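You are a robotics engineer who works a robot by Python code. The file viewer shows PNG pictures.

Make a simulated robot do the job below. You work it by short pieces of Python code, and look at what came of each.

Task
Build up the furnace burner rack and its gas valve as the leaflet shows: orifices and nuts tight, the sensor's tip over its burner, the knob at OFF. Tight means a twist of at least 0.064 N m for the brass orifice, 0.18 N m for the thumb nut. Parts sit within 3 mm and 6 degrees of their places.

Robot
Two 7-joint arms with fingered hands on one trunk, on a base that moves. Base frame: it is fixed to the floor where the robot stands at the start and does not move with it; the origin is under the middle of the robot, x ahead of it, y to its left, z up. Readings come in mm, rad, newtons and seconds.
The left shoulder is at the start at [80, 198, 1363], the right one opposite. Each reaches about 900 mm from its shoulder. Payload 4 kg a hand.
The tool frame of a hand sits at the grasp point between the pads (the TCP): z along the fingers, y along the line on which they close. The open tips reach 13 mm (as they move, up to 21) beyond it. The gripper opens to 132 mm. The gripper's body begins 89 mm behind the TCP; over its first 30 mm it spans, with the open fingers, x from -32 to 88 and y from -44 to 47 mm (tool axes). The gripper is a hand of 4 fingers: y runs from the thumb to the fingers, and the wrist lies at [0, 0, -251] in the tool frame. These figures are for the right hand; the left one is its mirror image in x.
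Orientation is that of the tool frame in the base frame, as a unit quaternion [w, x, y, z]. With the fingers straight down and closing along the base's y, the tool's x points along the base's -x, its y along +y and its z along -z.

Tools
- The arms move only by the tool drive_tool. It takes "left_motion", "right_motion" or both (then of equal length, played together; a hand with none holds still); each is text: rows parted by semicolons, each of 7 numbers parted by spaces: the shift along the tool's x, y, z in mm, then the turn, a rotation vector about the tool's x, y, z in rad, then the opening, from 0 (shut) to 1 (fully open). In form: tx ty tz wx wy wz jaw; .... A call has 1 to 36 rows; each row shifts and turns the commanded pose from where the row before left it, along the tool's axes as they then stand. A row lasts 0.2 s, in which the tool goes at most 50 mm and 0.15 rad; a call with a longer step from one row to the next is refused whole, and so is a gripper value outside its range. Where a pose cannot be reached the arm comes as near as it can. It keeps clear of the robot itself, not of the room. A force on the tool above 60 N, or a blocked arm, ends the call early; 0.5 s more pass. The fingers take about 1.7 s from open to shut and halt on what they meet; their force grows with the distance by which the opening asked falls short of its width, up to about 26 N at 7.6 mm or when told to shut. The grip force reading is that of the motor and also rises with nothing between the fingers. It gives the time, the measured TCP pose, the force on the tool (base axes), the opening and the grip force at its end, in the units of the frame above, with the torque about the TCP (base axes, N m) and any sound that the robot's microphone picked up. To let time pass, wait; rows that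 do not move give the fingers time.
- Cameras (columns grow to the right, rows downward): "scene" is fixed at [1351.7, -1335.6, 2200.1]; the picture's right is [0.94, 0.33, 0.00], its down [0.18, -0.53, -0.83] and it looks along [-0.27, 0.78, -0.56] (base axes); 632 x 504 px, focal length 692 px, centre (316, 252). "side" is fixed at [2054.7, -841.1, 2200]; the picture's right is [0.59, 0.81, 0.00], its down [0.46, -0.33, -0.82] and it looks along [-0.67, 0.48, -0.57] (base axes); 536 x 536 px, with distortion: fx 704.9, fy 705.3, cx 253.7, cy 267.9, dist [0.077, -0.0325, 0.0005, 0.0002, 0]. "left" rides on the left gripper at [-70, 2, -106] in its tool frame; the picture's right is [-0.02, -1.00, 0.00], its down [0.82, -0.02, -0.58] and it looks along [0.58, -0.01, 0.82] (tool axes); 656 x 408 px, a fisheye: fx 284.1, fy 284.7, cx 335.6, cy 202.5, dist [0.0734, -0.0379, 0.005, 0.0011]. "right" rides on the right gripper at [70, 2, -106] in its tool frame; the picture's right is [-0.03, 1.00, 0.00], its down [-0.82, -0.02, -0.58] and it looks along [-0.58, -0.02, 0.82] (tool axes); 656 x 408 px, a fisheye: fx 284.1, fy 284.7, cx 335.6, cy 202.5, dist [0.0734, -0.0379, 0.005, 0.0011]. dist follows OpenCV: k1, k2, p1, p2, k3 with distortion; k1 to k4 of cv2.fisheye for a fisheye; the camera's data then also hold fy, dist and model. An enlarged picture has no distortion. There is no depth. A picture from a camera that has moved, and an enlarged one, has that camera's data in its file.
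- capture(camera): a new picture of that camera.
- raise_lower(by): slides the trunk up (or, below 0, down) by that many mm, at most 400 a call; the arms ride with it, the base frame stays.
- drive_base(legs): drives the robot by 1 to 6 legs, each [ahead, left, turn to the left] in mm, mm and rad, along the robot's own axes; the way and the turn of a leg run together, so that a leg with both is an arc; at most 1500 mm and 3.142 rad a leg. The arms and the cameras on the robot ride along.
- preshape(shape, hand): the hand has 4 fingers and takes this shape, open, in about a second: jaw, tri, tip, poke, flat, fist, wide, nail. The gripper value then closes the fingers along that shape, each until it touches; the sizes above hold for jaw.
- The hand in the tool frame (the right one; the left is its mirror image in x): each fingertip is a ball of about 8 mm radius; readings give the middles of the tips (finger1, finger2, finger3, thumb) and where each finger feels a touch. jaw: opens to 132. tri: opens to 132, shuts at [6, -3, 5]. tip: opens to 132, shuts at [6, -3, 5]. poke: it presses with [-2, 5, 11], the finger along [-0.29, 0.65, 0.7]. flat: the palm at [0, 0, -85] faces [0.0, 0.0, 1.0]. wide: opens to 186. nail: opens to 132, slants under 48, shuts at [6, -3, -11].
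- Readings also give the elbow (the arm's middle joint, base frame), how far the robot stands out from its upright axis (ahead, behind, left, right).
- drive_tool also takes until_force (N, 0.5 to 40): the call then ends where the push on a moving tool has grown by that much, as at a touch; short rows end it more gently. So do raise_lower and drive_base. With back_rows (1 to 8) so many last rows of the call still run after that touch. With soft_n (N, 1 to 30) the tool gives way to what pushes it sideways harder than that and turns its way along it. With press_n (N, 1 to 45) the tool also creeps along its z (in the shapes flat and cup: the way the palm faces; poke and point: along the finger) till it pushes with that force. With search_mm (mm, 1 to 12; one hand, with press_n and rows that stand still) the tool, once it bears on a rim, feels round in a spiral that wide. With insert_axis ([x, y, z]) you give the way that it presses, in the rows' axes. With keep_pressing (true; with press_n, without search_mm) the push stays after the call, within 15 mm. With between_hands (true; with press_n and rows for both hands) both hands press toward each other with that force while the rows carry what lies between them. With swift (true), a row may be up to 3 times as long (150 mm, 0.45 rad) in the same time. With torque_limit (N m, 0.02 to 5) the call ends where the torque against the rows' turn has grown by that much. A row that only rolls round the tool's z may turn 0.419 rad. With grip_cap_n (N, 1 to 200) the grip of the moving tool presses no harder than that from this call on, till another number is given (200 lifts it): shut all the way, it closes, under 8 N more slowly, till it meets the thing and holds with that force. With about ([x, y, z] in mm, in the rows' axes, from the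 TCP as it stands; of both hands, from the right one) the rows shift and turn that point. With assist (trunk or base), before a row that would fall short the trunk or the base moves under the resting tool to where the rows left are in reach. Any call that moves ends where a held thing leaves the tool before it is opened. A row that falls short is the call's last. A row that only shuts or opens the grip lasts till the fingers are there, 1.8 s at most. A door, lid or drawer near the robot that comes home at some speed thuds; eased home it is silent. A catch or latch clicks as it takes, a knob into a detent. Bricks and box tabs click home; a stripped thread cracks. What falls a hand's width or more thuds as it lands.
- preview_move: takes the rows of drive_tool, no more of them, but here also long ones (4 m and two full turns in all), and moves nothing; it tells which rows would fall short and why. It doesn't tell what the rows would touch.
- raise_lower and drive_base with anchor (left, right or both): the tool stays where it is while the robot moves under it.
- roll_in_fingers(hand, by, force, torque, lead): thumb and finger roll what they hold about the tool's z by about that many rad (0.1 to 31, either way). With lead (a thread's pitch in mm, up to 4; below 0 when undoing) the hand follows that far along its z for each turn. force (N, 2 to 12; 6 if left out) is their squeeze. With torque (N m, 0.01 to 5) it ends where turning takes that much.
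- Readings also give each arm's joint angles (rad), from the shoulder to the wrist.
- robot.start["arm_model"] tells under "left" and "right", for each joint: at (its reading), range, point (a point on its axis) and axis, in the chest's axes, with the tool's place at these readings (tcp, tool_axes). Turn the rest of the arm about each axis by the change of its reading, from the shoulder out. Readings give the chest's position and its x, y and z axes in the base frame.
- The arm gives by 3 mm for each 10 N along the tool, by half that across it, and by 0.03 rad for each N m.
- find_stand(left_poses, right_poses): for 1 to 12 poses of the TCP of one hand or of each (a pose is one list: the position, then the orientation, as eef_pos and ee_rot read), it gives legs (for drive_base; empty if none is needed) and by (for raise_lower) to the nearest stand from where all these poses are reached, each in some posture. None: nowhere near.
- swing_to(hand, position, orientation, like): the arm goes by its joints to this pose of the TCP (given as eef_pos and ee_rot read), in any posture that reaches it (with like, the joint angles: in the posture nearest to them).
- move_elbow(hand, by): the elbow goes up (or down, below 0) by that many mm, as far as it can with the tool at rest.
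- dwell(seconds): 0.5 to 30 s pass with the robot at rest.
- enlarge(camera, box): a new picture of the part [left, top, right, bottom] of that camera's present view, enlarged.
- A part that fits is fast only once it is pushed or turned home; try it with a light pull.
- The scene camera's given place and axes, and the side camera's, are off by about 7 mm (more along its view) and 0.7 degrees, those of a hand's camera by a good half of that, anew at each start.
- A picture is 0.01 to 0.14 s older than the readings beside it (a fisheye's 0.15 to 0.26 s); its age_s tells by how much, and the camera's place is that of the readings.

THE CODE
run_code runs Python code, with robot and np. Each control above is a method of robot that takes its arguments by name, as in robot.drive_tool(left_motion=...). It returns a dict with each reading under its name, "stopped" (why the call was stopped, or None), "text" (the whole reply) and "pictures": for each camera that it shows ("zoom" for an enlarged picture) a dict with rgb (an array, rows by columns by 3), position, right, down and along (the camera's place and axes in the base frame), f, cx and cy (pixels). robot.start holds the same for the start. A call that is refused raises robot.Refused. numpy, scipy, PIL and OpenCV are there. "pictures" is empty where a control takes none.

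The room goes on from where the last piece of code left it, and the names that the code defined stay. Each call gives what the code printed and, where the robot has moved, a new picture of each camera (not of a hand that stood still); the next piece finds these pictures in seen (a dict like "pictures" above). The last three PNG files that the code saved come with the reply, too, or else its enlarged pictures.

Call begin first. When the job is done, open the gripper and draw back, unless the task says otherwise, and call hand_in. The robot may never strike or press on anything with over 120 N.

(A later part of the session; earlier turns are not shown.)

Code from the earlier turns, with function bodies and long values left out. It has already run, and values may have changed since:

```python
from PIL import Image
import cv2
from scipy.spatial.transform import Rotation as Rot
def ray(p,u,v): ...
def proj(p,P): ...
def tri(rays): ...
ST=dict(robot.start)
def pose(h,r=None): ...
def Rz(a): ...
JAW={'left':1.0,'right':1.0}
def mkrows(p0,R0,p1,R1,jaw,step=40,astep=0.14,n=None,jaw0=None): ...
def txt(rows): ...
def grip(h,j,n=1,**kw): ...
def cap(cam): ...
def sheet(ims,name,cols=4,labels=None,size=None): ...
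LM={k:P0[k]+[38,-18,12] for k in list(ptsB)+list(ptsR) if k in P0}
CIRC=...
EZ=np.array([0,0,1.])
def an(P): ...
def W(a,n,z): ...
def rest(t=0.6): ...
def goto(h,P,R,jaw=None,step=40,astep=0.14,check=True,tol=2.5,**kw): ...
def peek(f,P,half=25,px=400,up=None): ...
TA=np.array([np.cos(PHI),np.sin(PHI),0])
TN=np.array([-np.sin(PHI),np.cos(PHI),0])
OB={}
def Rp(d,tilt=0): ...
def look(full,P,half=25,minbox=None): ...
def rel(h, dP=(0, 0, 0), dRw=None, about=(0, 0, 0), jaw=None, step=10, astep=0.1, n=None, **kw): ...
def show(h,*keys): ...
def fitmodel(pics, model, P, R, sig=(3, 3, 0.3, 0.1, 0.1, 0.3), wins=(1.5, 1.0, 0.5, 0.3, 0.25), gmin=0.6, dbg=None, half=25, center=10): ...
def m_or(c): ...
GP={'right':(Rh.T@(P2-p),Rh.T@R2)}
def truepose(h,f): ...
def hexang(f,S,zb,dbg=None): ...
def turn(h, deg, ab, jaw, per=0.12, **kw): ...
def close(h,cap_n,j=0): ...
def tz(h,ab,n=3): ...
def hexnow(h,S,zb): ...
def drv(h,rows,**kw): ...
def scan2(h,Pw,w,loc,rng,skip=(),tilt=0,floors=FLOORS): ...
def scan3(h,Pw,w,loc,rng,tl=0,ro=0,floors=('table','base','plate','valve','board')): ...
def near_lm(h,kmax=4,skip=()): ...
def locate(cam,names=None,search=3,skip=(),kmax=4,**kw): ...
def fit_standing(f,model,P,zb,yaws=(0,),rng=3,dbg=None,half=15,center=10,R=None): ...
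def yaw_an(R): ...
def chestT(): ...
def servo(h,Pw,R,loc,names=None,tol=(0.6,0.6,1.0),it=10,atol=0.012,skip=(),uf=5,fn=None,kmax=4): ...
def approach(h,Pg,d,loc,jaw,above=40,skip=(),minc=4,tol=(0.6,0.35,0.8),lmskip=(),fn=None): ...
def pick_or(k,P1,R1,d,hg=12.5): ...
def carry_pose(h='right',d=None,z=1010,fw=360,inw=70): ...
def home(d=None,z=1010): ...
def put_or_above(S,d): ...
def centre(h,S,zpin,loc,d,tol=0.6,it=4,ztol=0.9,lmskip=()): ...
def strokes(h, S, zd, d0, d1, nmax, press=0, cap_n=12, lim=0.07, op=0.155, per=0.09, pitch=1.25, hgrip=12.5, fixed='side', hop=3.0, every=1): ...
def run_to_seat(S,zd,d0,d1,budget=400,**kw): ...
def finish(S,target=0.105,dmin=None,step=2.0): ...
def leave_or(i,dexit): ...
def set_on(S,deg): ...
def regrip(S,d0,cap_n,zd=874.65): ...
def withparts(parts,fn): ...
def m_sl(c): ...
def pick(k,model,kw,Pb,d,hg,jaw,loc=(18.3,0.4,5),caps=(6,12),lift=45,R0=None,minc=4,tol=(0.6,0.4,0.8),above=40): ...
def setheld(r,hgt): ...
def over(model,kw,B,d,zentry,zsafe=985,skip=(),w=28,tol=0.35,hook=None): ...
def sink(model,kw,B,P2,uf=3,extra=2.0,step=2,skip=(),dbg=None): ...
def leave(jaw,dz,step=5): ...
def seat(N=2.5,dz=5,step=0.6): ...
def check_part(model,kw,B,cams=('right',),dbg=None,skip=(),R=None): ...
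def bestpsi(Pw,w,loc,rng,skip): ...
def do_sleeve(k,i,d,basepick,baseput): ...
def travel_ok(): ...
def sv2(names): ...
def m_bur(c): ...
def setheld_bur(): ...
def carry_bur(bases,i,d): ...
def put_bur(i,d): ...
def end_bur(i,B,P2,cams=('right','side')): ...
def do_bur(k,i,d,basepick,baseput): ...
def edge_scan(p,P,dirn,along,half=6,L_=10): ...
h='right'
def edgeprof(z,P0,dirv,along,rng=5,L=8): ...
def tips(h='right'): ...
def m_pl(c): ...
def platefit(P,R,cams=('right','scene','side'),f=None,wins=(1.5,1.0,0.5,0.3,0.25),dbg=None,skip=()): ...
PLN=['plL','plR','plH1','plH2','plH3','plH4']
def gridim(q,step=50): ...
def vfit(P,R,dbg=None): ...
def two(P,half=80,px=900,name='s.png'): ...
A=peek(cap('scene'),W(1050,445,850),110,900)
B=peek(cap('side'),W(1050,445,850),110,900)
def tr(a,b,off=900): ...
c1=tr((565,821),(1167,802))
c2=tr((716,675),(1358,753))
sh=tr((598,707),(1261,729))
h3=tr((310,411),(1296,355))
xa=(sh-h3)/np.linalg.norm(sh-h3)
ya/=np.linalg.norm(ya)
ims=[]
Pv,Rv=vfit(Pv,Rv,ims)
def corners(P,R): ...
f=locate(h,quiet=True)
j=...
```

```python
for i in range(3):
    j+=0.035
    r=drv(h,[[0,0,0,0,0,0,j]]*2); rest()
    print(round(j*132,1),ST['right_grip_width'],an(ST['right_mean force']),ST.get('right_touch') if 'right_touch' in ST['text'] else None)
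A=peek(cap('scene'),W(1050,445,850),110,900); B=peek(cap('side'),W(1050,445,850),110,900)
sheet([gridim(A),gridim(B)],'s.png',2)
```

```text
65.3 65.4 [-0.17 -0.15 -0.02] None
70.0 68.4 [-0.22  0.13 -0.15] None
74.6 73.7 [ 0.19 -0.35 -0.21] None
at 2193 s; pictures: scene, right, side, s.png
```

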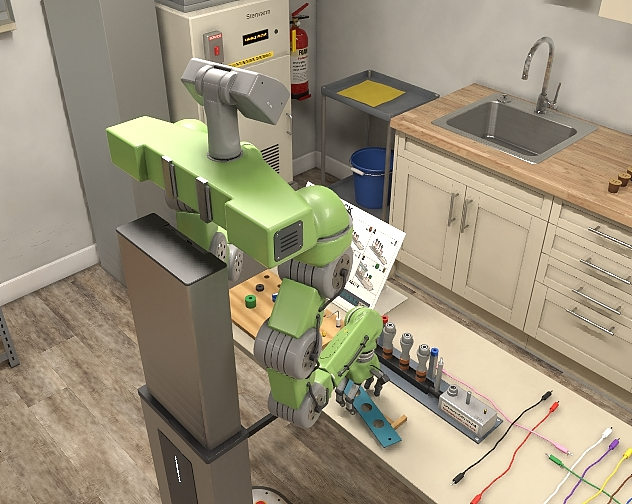

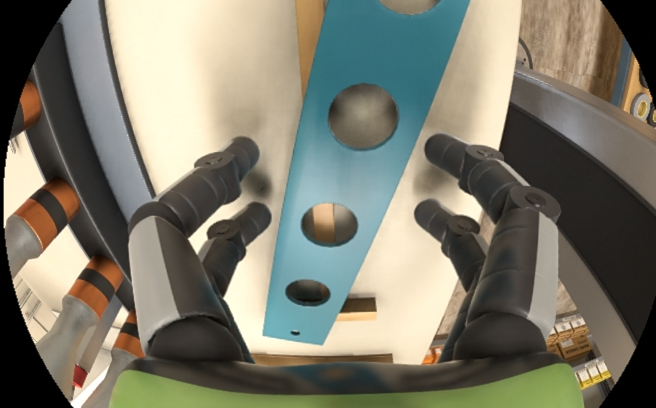

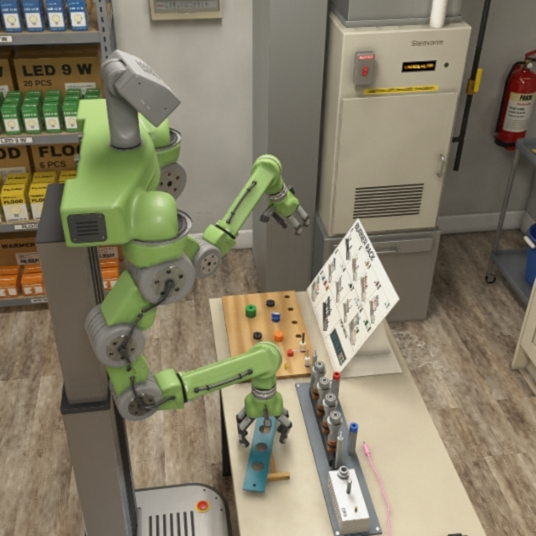

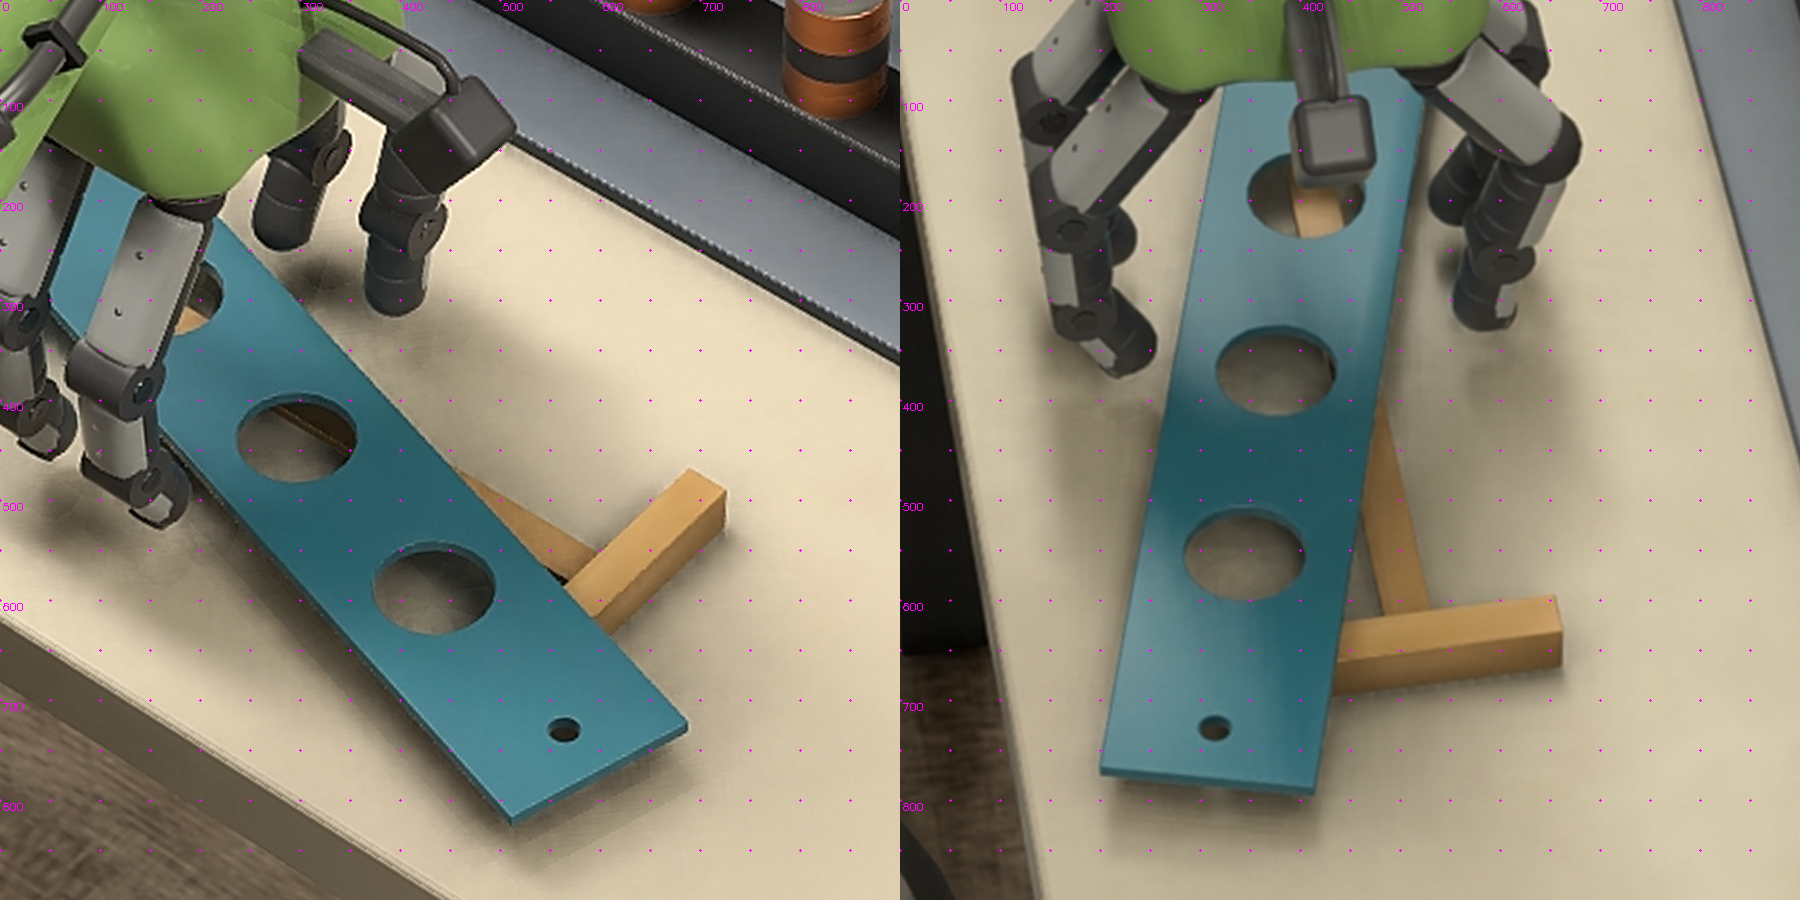

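```python
sh=tr((564,729),(1214,728)); h3=tr((296,438),(1276,370))
xa=sh-h3; xa[2]=0; xa/=np.linalg.norm(xa); Rv=np.c_[xa,np.cross(EZ,xa),EZ]; Pv=sh-144.75*xa; Pv[2]=838.0
ims=[]; Pv,Rv=vfit(Pv,Rv,ims); yaw=np.degrees(np.arctan2(an(Rv[:,0])[1],an(Rv[:,0])[0])); print('yaw',yaw)
xa=Rv[:,0].copy(); xa[2]=0; xa/=np.linalg.norm(xa); Rv=np.c_[xa,np.cross(EZ,xa),EZ]; Pv[2]=838.05
for k,x in zip(PLN,(-144.75,144.75,-89.91,-29.97,29.97,89.91)):
    LM[k]=Pv+x*xa; CIRC[k]=CIRC_OLD[k]
f=locate(h,quiet=True); print(f['n'],an(truepose(h,f)[0]),an(pose(h)[0]))
Pg=Pv.copy(); Pg[2]=836.7; Rg=Rp(90+yaw)
p,Rh=truepose(h,f)
r=rel(h,(Pg+[0,0,1.5])-(p+Rh@np.array([0,0,5])),Rg@Rh.T,about=(0,0,5),step=2,astep=0.04,until_force=1.5)
f=servo(h,Pg,Rg,(0,0,5),tol=(0.6,0.4,0.3),atol=0.006)
grip(h,0.45); rest(); f=locate(h,quiet=True); print(an(truepose(h,f)[0])); show(h,'fingertips')
two(Pg,55)
```

```text
[1121.31  400.32  838.39] [0.02 0.02]
[1010.92  432.94  837.69] [0.12 0.12]
  plate [982.26 441.42 837.94] x [ 0.96 -0.28 -0.  ] y [ 0.28  0.96 -0.01] inl 0.57
yaw -16.39845337573693
3 [978.41 442.72 844.47] [979.68 443.07 843.4 ]
  servo it 10 e(tool) [-0.16  0.16  0.16] ang [ 1.49  2.71 -1.41] n 3 OK
[982.37 441.55 841.72]
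   force [0.7, 0.5, 0.5] | ft_torque [-0.01, 0.0, 0.0] | grip_width 60.1 | gripper_force 0.0 | fingertips [[18.5, 37.1, 4.5], [-18.0, 38.4, 5.1], [-18.1, -37.8, 4.6], [18.5, -38.0, 5.5]] | tcp [984.2  441.91 840.9 ] psi 73.7
   > right_mean force: [0.1, -0.08, 0.0]
   > stops so far: 2, the hardest at 62 N
at 2207 s; pictures: scene, right, side, s.png
```

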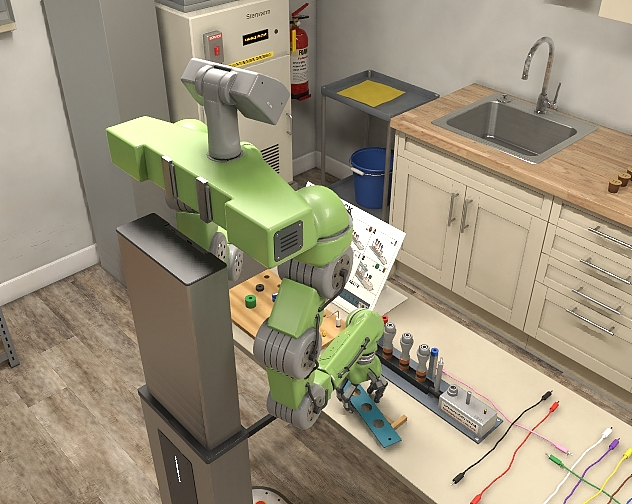

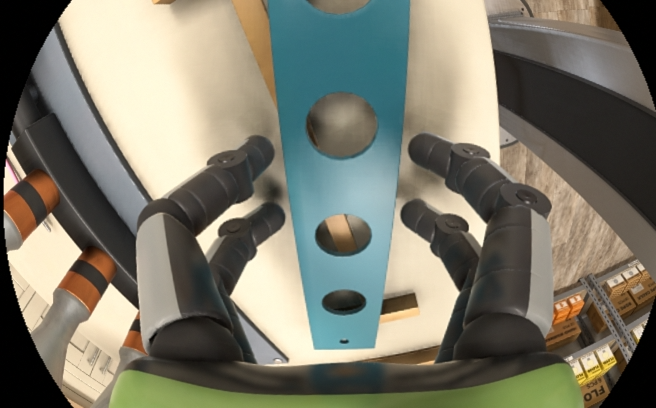

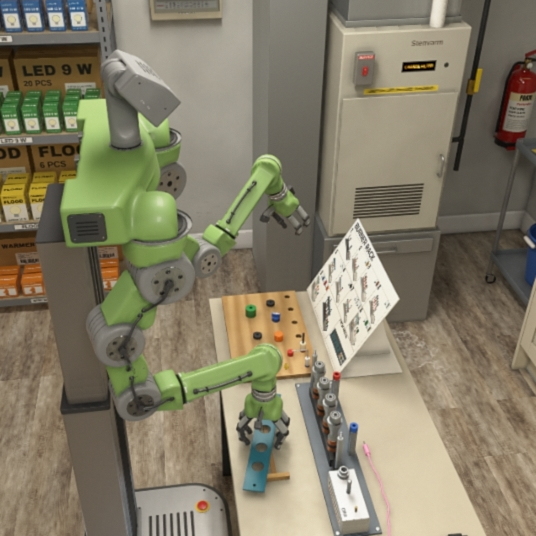

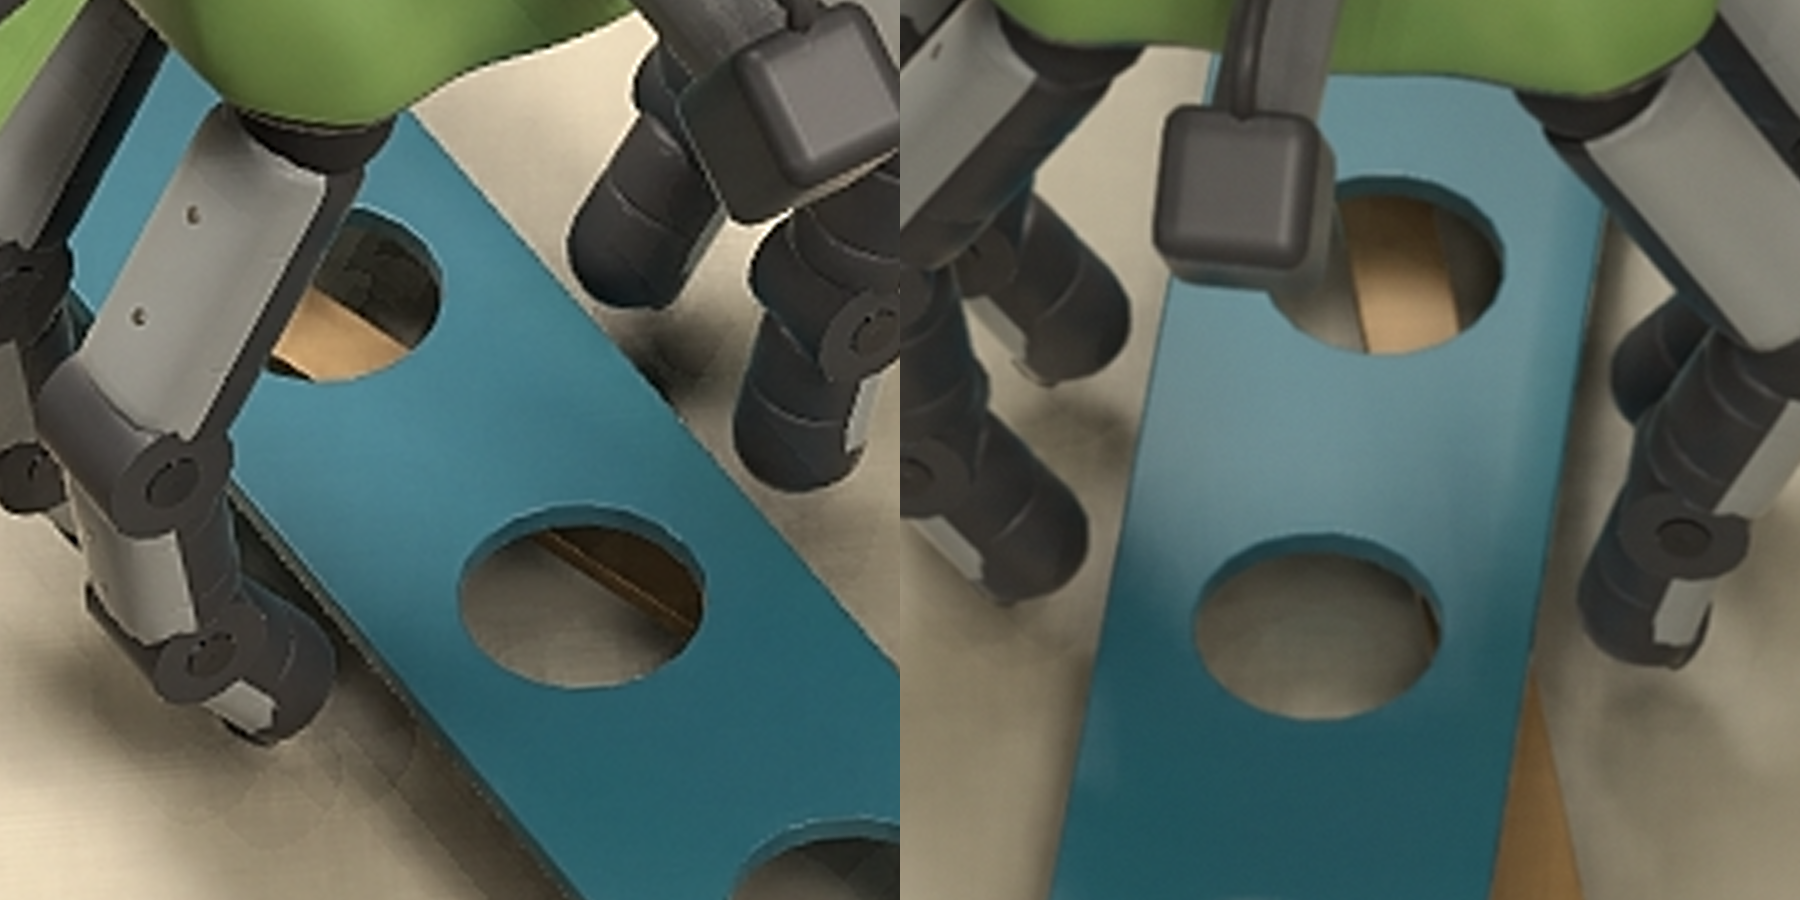

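```python
A=peek(cap('scene'),Pg,55,900); B=peek(cap('side'),Pg,55,900)
tr((797,428),(1643,603)); tr((272,676),(1024,538)); tr((632,245),(1676,362))
p,Rh=truepose(h,f); ims=[]
for q in(A,B):
    im=q['rgb'].copy()
    for t in([18,38,5],[-18,38,5],[-18,-38,5],[18,-38,5]):
        C=p+Rh@np.array(t); u,v=proj(q,C); rr=8*q['f']/np.linalg.norm(C-q['position']); cv2.circle(im,(int(u*4),int(v*4)),int(rr*4),(255,255,0),1,cv2.LINE_AA,2)
    ims.append(im)
print([an(p+Rh@np.array(t)) for t in([18,-38,5],[18,38,5],[-18,-38,5])])
sheet(ims,'s.png',2)
```

```text
[1011.23  472.98  835.57] [0.16 0.16]
[990.12 400.07 835.83] [0.29 0.29]
[975.45 482.83 836.97] [0.89 0.89]
[array([1010.33,  472.96,  836.75]), array([988.98, 400.02, 836.81]), array([975.78, 483.07, 836.64])]
at 2207 s; pictures: s.png
```

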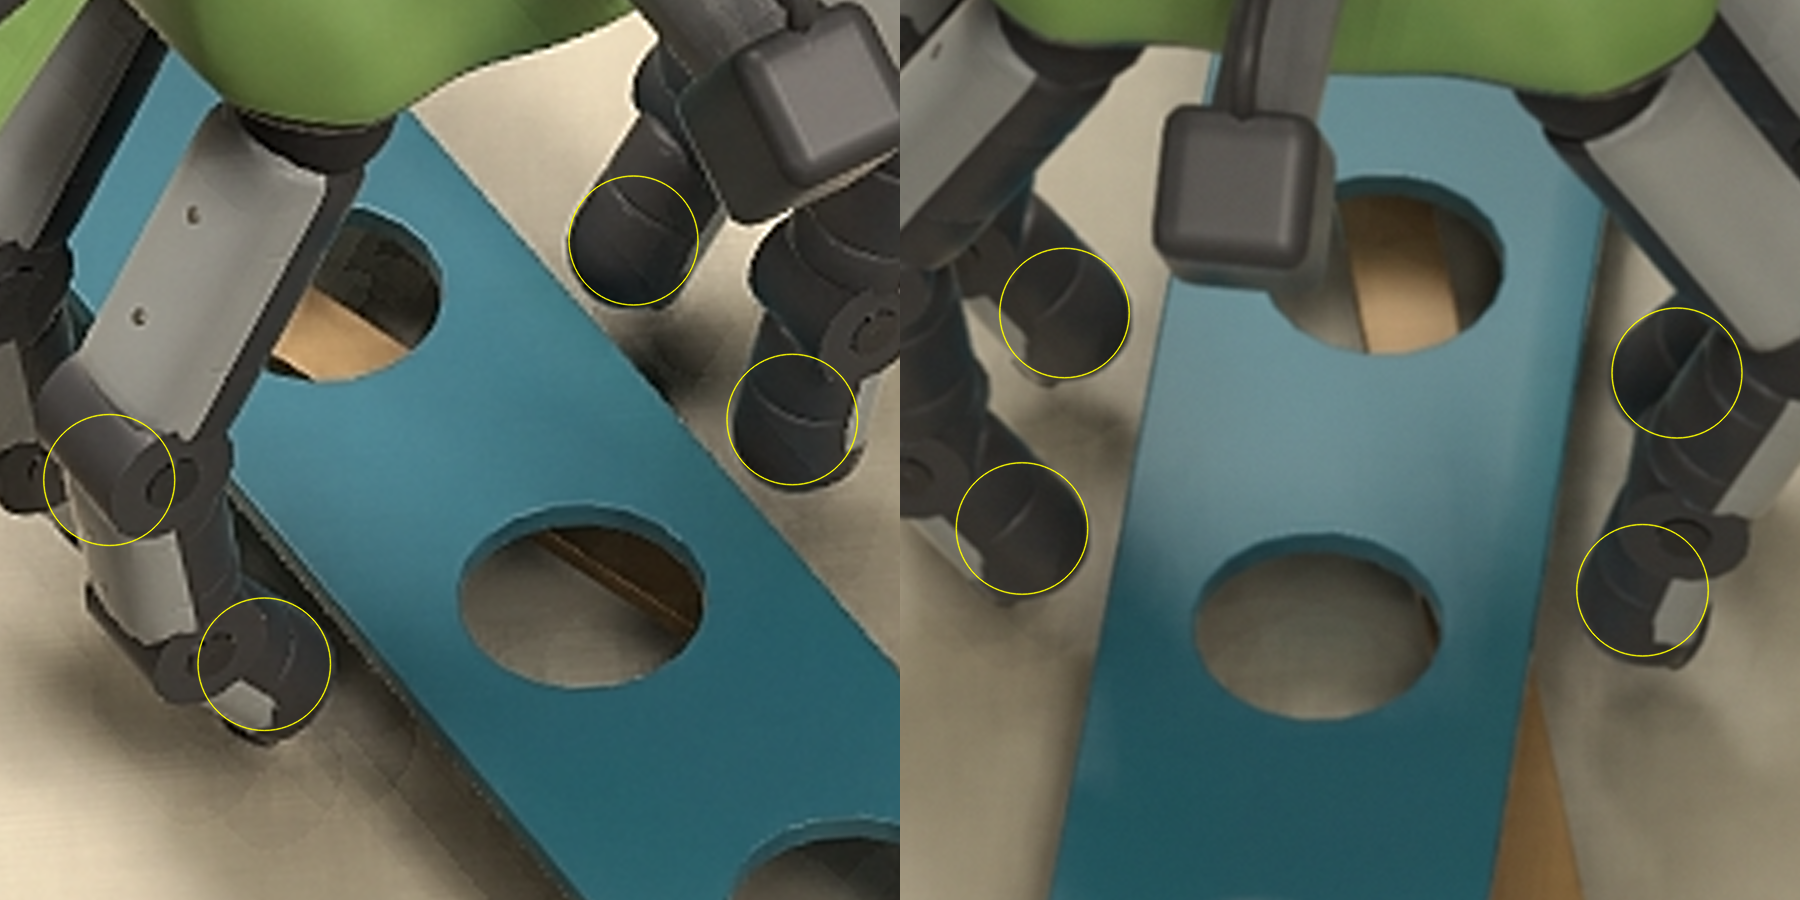

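```python
def plate_in_hand(dbg=None,wins=(1.5,1.0,0.5,0.3,0.25),f=None):
    # plate pose from the hand camera only, in the tool frame
    f=f or cap('right'); p,Rh=truepose(h,f); P=p+Rh@GP[h][0]; R=Rh@GP[h][1]; pics=[]
    for x,hf in((-135,32),(-55,45),(25,42)):
        z=look(f,P+R[:,0]*x,hf)
        if z is not None: pics.append(z)
    P2,R2,inl=fitmodel(pics,m_pl,P,R,sig=(3,3,3,0.1,0.03,0.03),wins=wins,center=0)
    if dbg is not None:
        for z in pics:
            im=z['rgb'].copy(); M,_=m_pl(None)
            for u,v in proj(z,P2+M@R2.T):
                if abs(u)<5000 and abs(v)<5000: cv2.circle(im,(int(round(u*4)),int(round(v*4))),4,(255,255,0),-1,cv2.LINE_AA,2)
            dbg.append(im)
    GP[h]=(Rh.T@(P2-p),Rh.T@R2); rv=Rot.from_matrix(GP[h][1]@np.diag([1,-1,-1])).as_rotvec()
    print('  t %.0f in hand'%ST['time_s'],GP[h][0],'rot mrad',rv*1000,'inl %.2f'%inl,'w',ST['right_grip_width'],'gf',ST['right_gripper_force'],'Fz',ST['right_mean force'][2])
    return P2,R2
p,Rh=truepose(h,f); GP[h]=(Rh.T@(Pv-p),Rh.T@Rv); plate_in_hand()
r=drv(h,[[0,0,0,0,0,0,0.32]]*2,grip_cap_n=4); rest(1); show(h,'fingertips'); plate_in_hand()
rest(2); show(h,'fingertips'); ims=[]; plate_in_hand(ims); sheet(ims,'s.png',3,size=600)
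```

```text
t 2207 in hand [-0.38  0.15  4.18] rot mrad [ 1.26 -4.15  2.34] inl 0.35 w 60.1 gf 0.0 Fz 0.0
   force [-0.8, 0.7, -0.7] | ft_torque [0.0, -0.01, 0.03] | grip_width 48.8 | gripper_force 3.8 | fingertips [[19.3, 32.3, 5.3], [-18.0, 31.9, 4.4], [-18.3, -31.5, 5.1], [18.0, -32.2, 5.1]] | tcp [984.2  441.91 840.8 ] psi 73.7
   > right_mean force: [-0.37, 0.38, 0.0]
   > right_touch: [[17.9, 26.5, 4.8], [-17.5, 26.6, 5.3], [-17.7, -26.1, 4.6], [18.9, -26.4, 5.2]]
   > stops so far: 2, the hardest at 62 N
  t 2209 in hand [-0.38  0.14  4.16] rot mrad [ 1.81 -4.57  2.  ] inl 0.34 w 48.8 gf 3.8 Fz 0.0
   force [-0.4, -0.5, 0.0] | ft_torque [0.02, 0.02, 0.01] | grip_width 48.8 | gripper_force 4.4 | fingertips [[19.3, 32.3, 5.3], [-18.0, 31.9, 4.4], [-18.3, -31.5, 5.1], [18.0, -32.2, 5.1]] | tcp [984.2  441.91 840.8 ] psi 73.7
   > right_mean force: [0.09, -0.19, 0.19]
   > right_touch: [[18.4, 26.5, 5.3], [-18.3, 26.3, 5.8], [-17.7, -26.2, 5.5], [17.8, -25.9, 5.0]]
   > stops so far: 2, the hardest at 62 N
  t 2211 in hand [-0.37  0.12  4.17] rot mrad [ 2.53 -4.31  2.18] inl 0.33 w 48.8 gf 4.4 Fz 0.19
at 2211 s; pictures: scene, right, side, s.png
```

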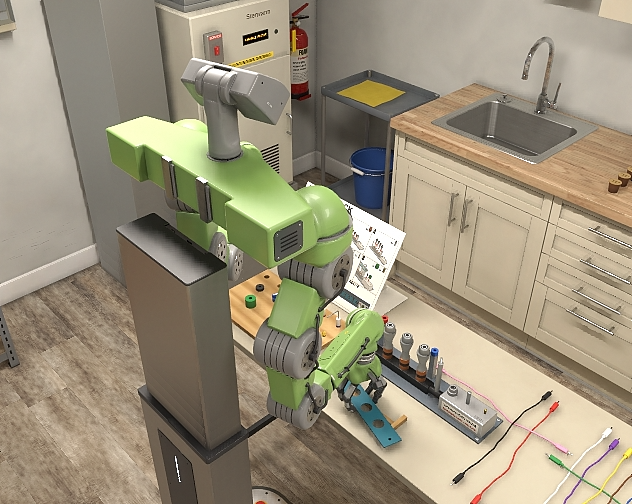

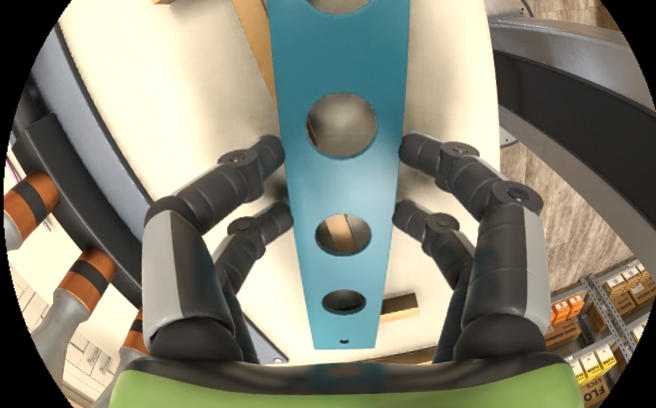

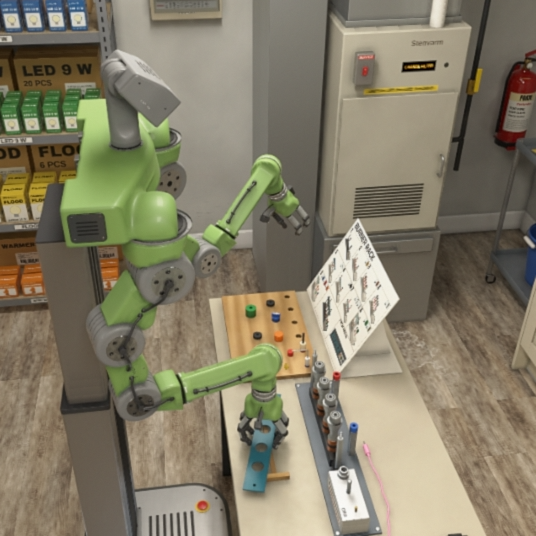

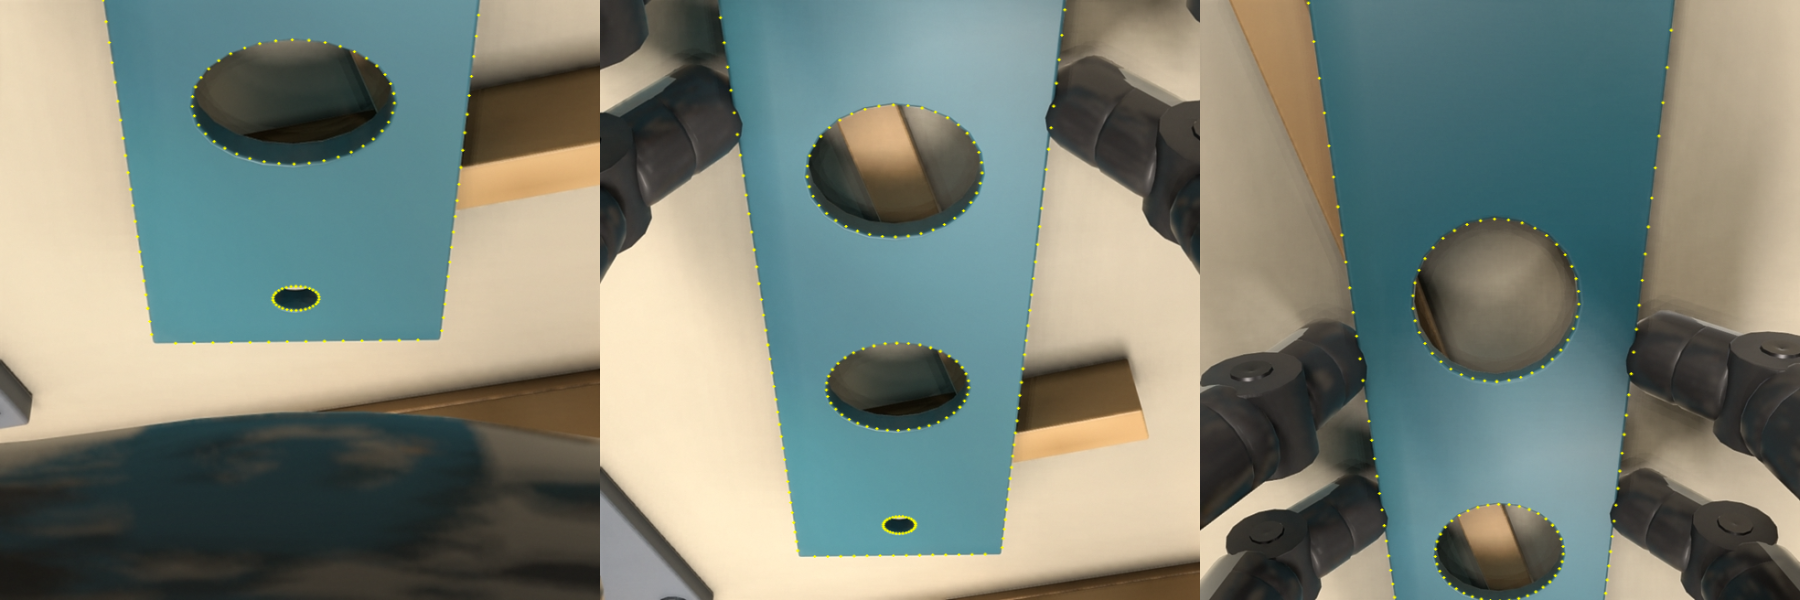

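```python
for k in PLN: CIRC.pop(k,None)
r=rel(h,[0,0,3],step=0.75); rest(); plate_in_hand()
rest(2); plate_in_hand()
rv=Rot.from_matrix(GP[h][1]@np.diag([1,-1,-1])).as_rotvec()
if abs(rv[0])<0.06 and GP[h][0][2]<5.3:
    p,R=pose(h); r=rel(h,W(978.7,453.7,0)-np.r_[Pv[:2],0],Rz(np.radians(16.4)),step=2,astep=0.03); rest(); plate_in_hand()
    rest(5); plate_in_hand()
show(h,'fingertips')
```

```text
t 2213 in hand [-0.36  0.12  4.4 ] rot mrad [ 1.99 -2.67  1.51] inl 0.34 w 48.8 gf 3.9 Fz -1.35
  t 2215 in hand [-0.37  0.11  4.42] rot mrad [ 2.52 -2.65  1.61] inl 0.33 w 48.8 gf 3.4 Fz -1.52
  t 2218 in hand [-0.4   0.09  4.47] rot mrad [ 1.8  -2.55  1.65] inl 0.34 w 48.8 gf 4.2 Fz -1.21
  t 2223 in hand [-0.43  0.09  4.51] rot mrad [ 1.9  -2.76  1.64] inl 0.33 w 48.8 gf 4.1 Fz -1.43
   force [-0.7, -0.6, -0.8] | ft_torque [-0.02, 0.0, -0.03] | grip_width 48.8 | gripper_force 4.1 | fingertips [[19.3, 32.3, 5.3], [-18.0, 31.9, 4.4], [-18.3, -31.5, 5.1], [18.0, -32.2, 5.1]] | tcp [980.58 456.13 843.  ] psi 90.2
   > right_mean force: [-0.07, 0.14, -1.43]
   > right_touch: [[17.9, 26.0, 5.1], [-17.3, 25.7, 5.2], [-18.1, -25.6, 4.5], [18.2, -25.9, 4.7]]
   > stops so far: 2, the hardest at 62 N
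at 2223 s; pictures: scene, right, side, 6216_zoom.png, 6217_zoom.png, 6218_zoom.png
```

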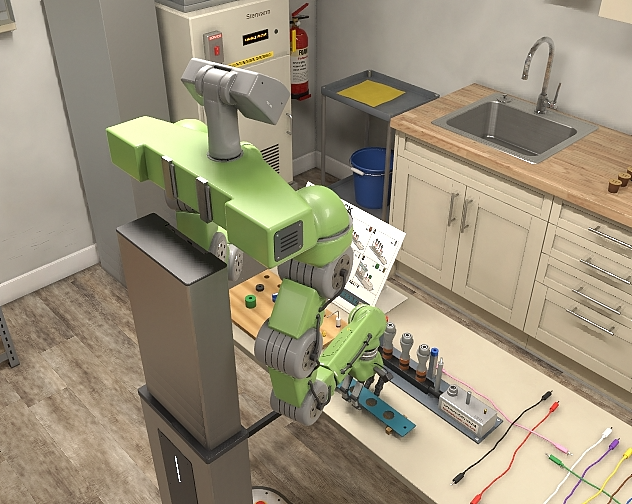

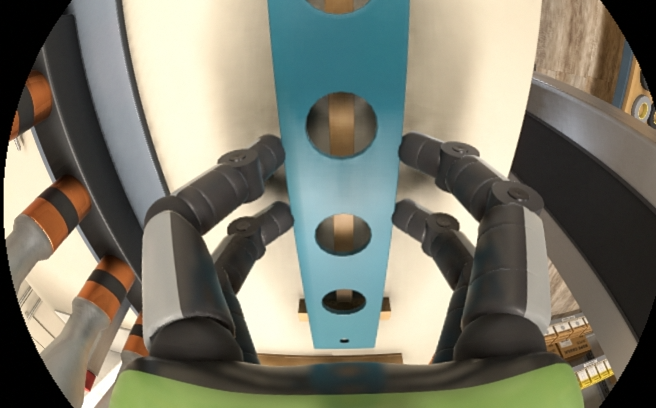

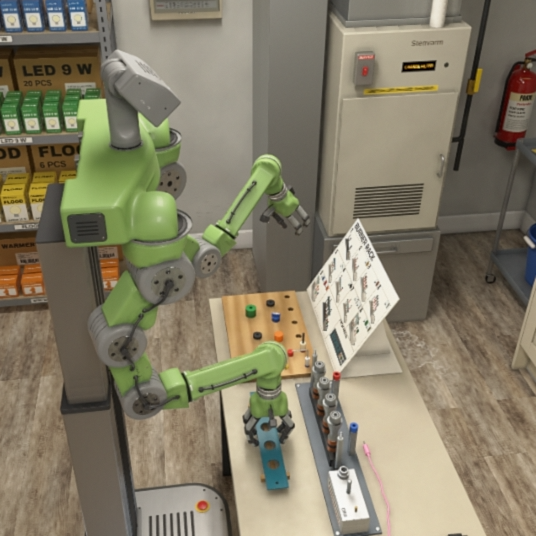

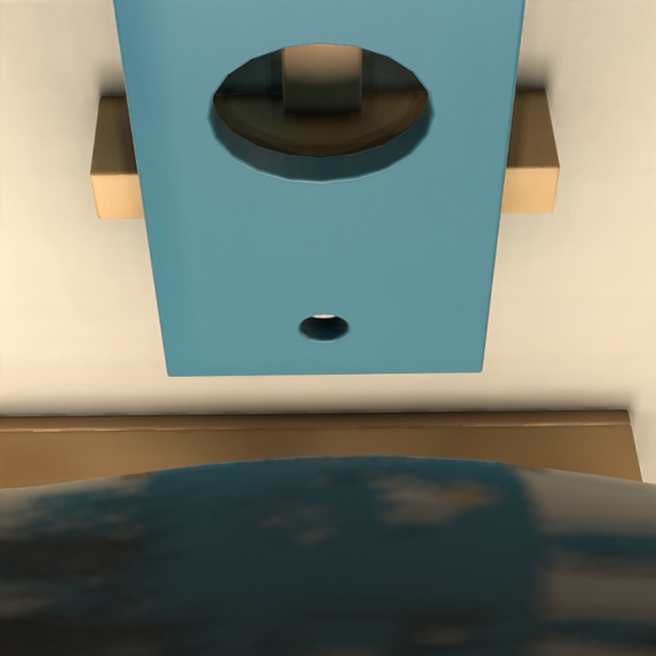

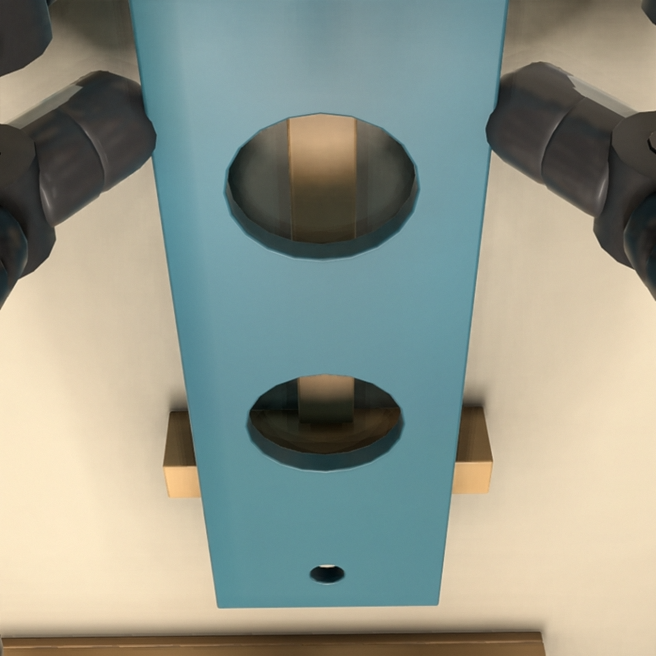

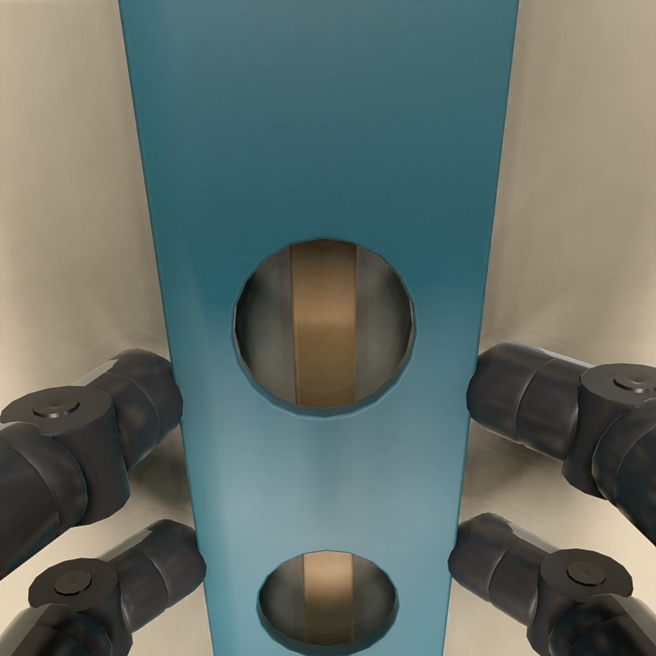

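```python
OB['plate']=[('b',853,1104,418,490,800,834.2)]
PT=(LM['postL']+LM['postR'])/2; xa=LM['postR']-LM['postL']; xa[2]=0; xa/=np.linalg.norm(xa); RT=np.c_[xa,np.cross(EZ,xa),EZ]
def plate_tcp(z):
    Rh=RT@GP[h][1].T; return np.r_[PT[:2],z]-Rh@GP[h][0],Rh
p,R=pose(h); P1,Rh1=plate_tcp(982)
rows=mkrows(p,R,np.r_[p[:2],P1[2]+4],R,JAW[h],12,0.1)
print(robot.preview_move(right_motion=txt(rows+mkrows(np.r_[p[:2],P1[2]+4],R,P1,Rh1,JAW[h],12,0.1)))['text'][:300])
r=rel(h,[0,0,P1[2]+4-p[2]],step=10); rest(); plate_in_hand()
rv=Rot.from_matrix(GP[h][1]@np.diag([1,-1,-1])).as_rotvec()
if abs(rv[0])<0.06 and GP[h][0][2]<5.3:
    goto(h,P1,Rh1,step=10); rest(); plate_in_hand()
show(h); print(near_lm(h,8))
two(W(960,603,970),190)
```

```text
every row is in reach
right fingertips at the last pose, as now bent (base frame): [[1131.0, 26.0, 982.0], [1099.0, 43.0, 982.0], [1130.0, 99.0, 982.0], [1162.0, 82.0, 982.0]]
  t 2227 in hand [-0.49  0.09  4.68] rot mrad [ 0.83 -2.35  1.35] inl 0.35 w 48.8 gf 3.5 Fz -1.44
  t 2231 in hand [-0.39  0.08  4.88] rot mrad [-0.11 -2.96  1.32] inl 0.32 w 48.8 gf 4.2 Fz -1.47
   force [0.2, 0.3, -1.1] | ft_torque [0.03, -0.01, -0.01] | grip_width 48.8 | gripper_force 4.2 | tcp [959.39 603.55 987.9 ] psi 90.2
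   > right_mean force: [-0.08, 0.09, -1.47]
   > right_touch: [[18.1, 26.0, 4.4], [-17.6, 26.0, 4.3], [-17.9, -25.5, 4.4], [18.8, -25.8, 5.2]]
   > stops so far: 2, the hardest at 62 N
['b3', 'b2', 'b1', 'postL', 'boltFL', 'boltBL', 'nutB']
at 2231 s; pictures: scene, right, side, s.png
```

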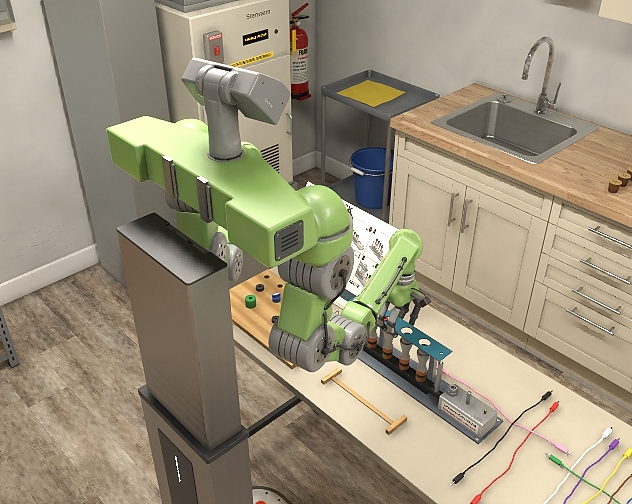

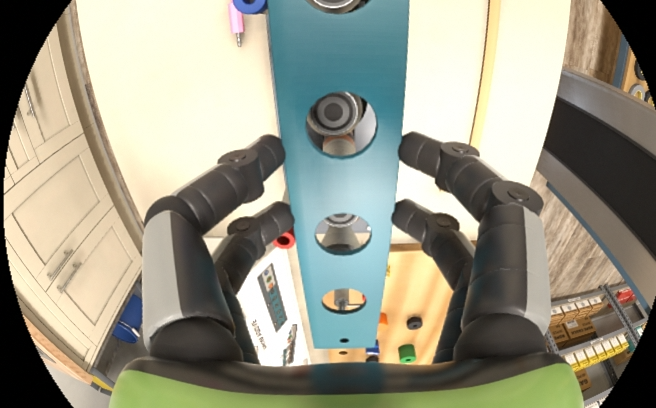

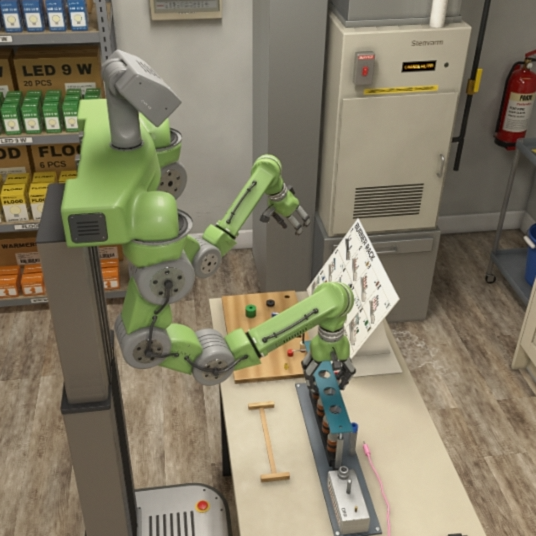

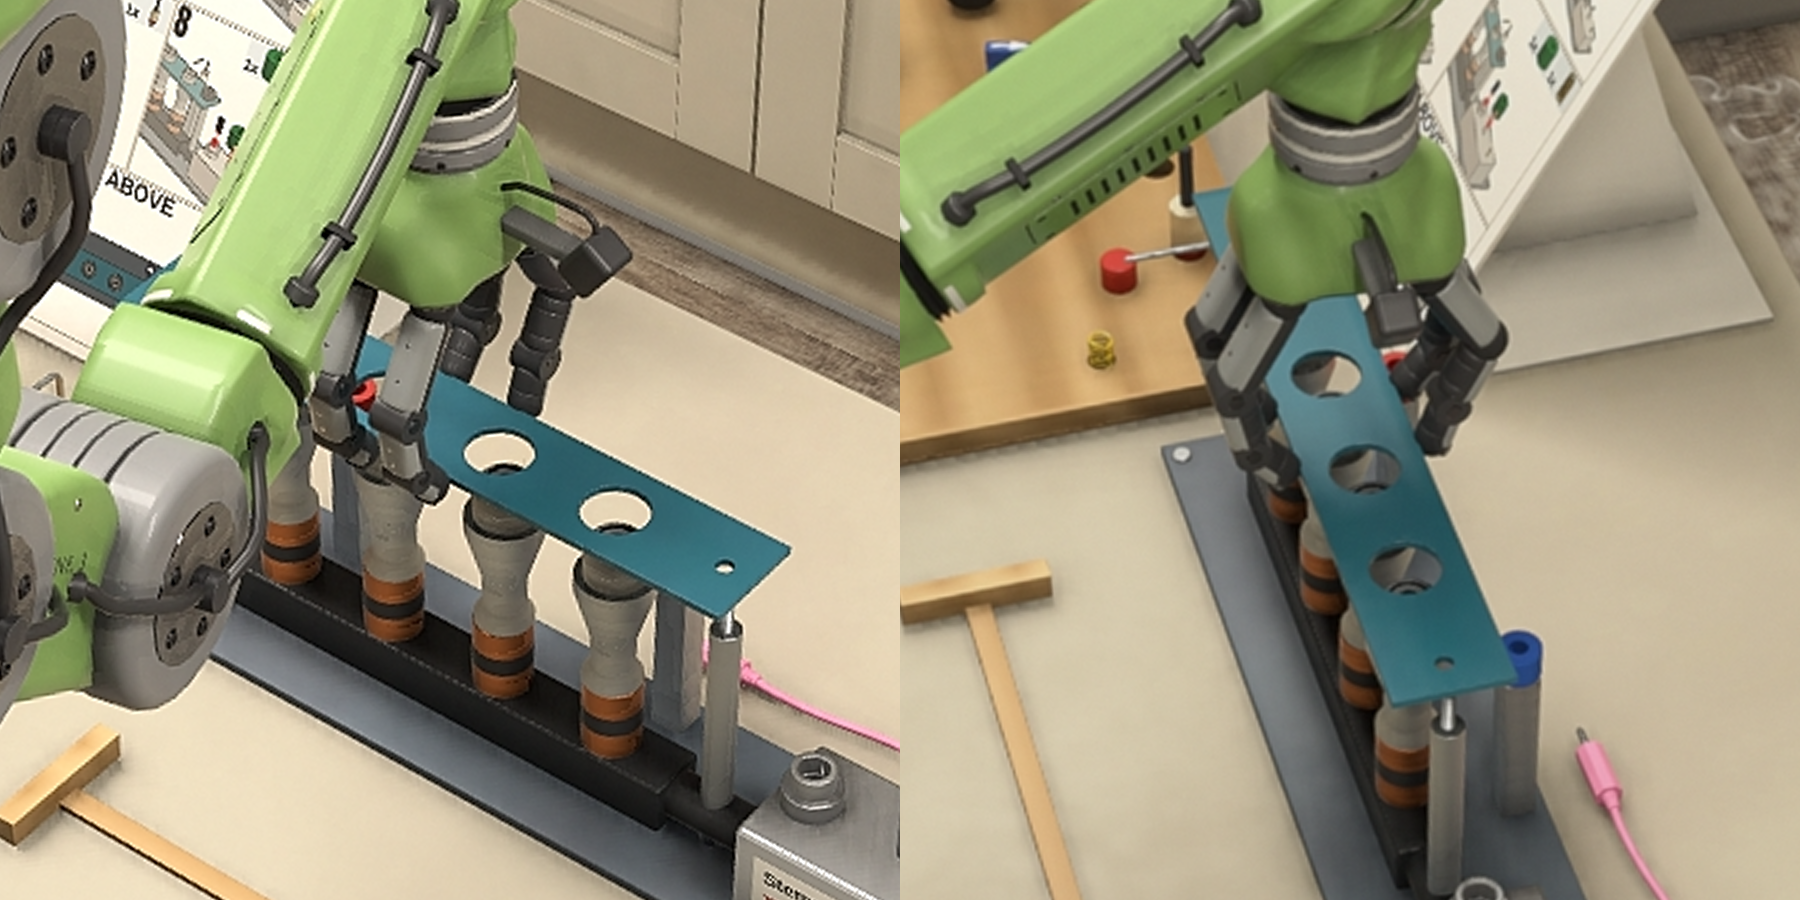

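```python
def pmeasure(dbg=None):
    f=locate(h,names=['b3','redS','nutB','green'],quiet=True); P,R=plate_in_hand(f=f); print('  n',f['n'],'hand-cam L',an(P-144.75*R[:,0]),'R',an(P+144.75*R[:,0]))
    pics=[]
    for c in('scene','side'):
        ff=cap(c)
        for x,hf in(((95,70),) if c=='scene' else ((95,70),(-140,25))): pics.append(look(ff,P+R[:,0]*x,hf))
    P2,R2,inl=fitmodel(pics,m_pl,P,R,sig=(2,2,2,0.01,0.004,0.004),wins=(1.5,1.0,0.5,0.3,0.25),center=0)
    print('  fixed    L',an(P2-144.75*R2[:,0]),'R',an(P2+144.75*R2[:,0]),'roll %.3f'%R2[2,1],'inl %.2f'%inl)
    if dbg is not None:
        for z in pics:
            im=z['rgb'].copy(); M,_=m_pl(None)
            for u,v in proj(z,P2+M@R2.T):
                if abs(u)<5000 and abs(v)<5000: cv2.circle(im,(int(round(u*4)),int(round(v*4))),4,(255,255,0),-1,cv2.LINE_AA,2)
            dbg.append(im)
    return (P,R),(P2,R2)
ims=[]; m1,m2=pmeasure(ims); print(an(LM['postL']),an(LM['postR']))
sheet(ims,'s.png',3,size=630)
```

```text
t 2231 in hand [-0.38  0.1   4.86] rot mrad [ 0.48 -3.01  1.29] inl 0.32 w 48.8 gf 4.2 Fz -1.47
  n 3 hand-cam L [812.56 601.59 985.36] R [1102.05  601.76  983.61]
  fixed    L [812.92 601.77 985.52] R [1102.42  601.83  983.97] roll 0.001 inl 0.42
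[813.96 603.35 967.54] [1103.43  603.66  967.32]
at 2231 s; pictures: s.png
```

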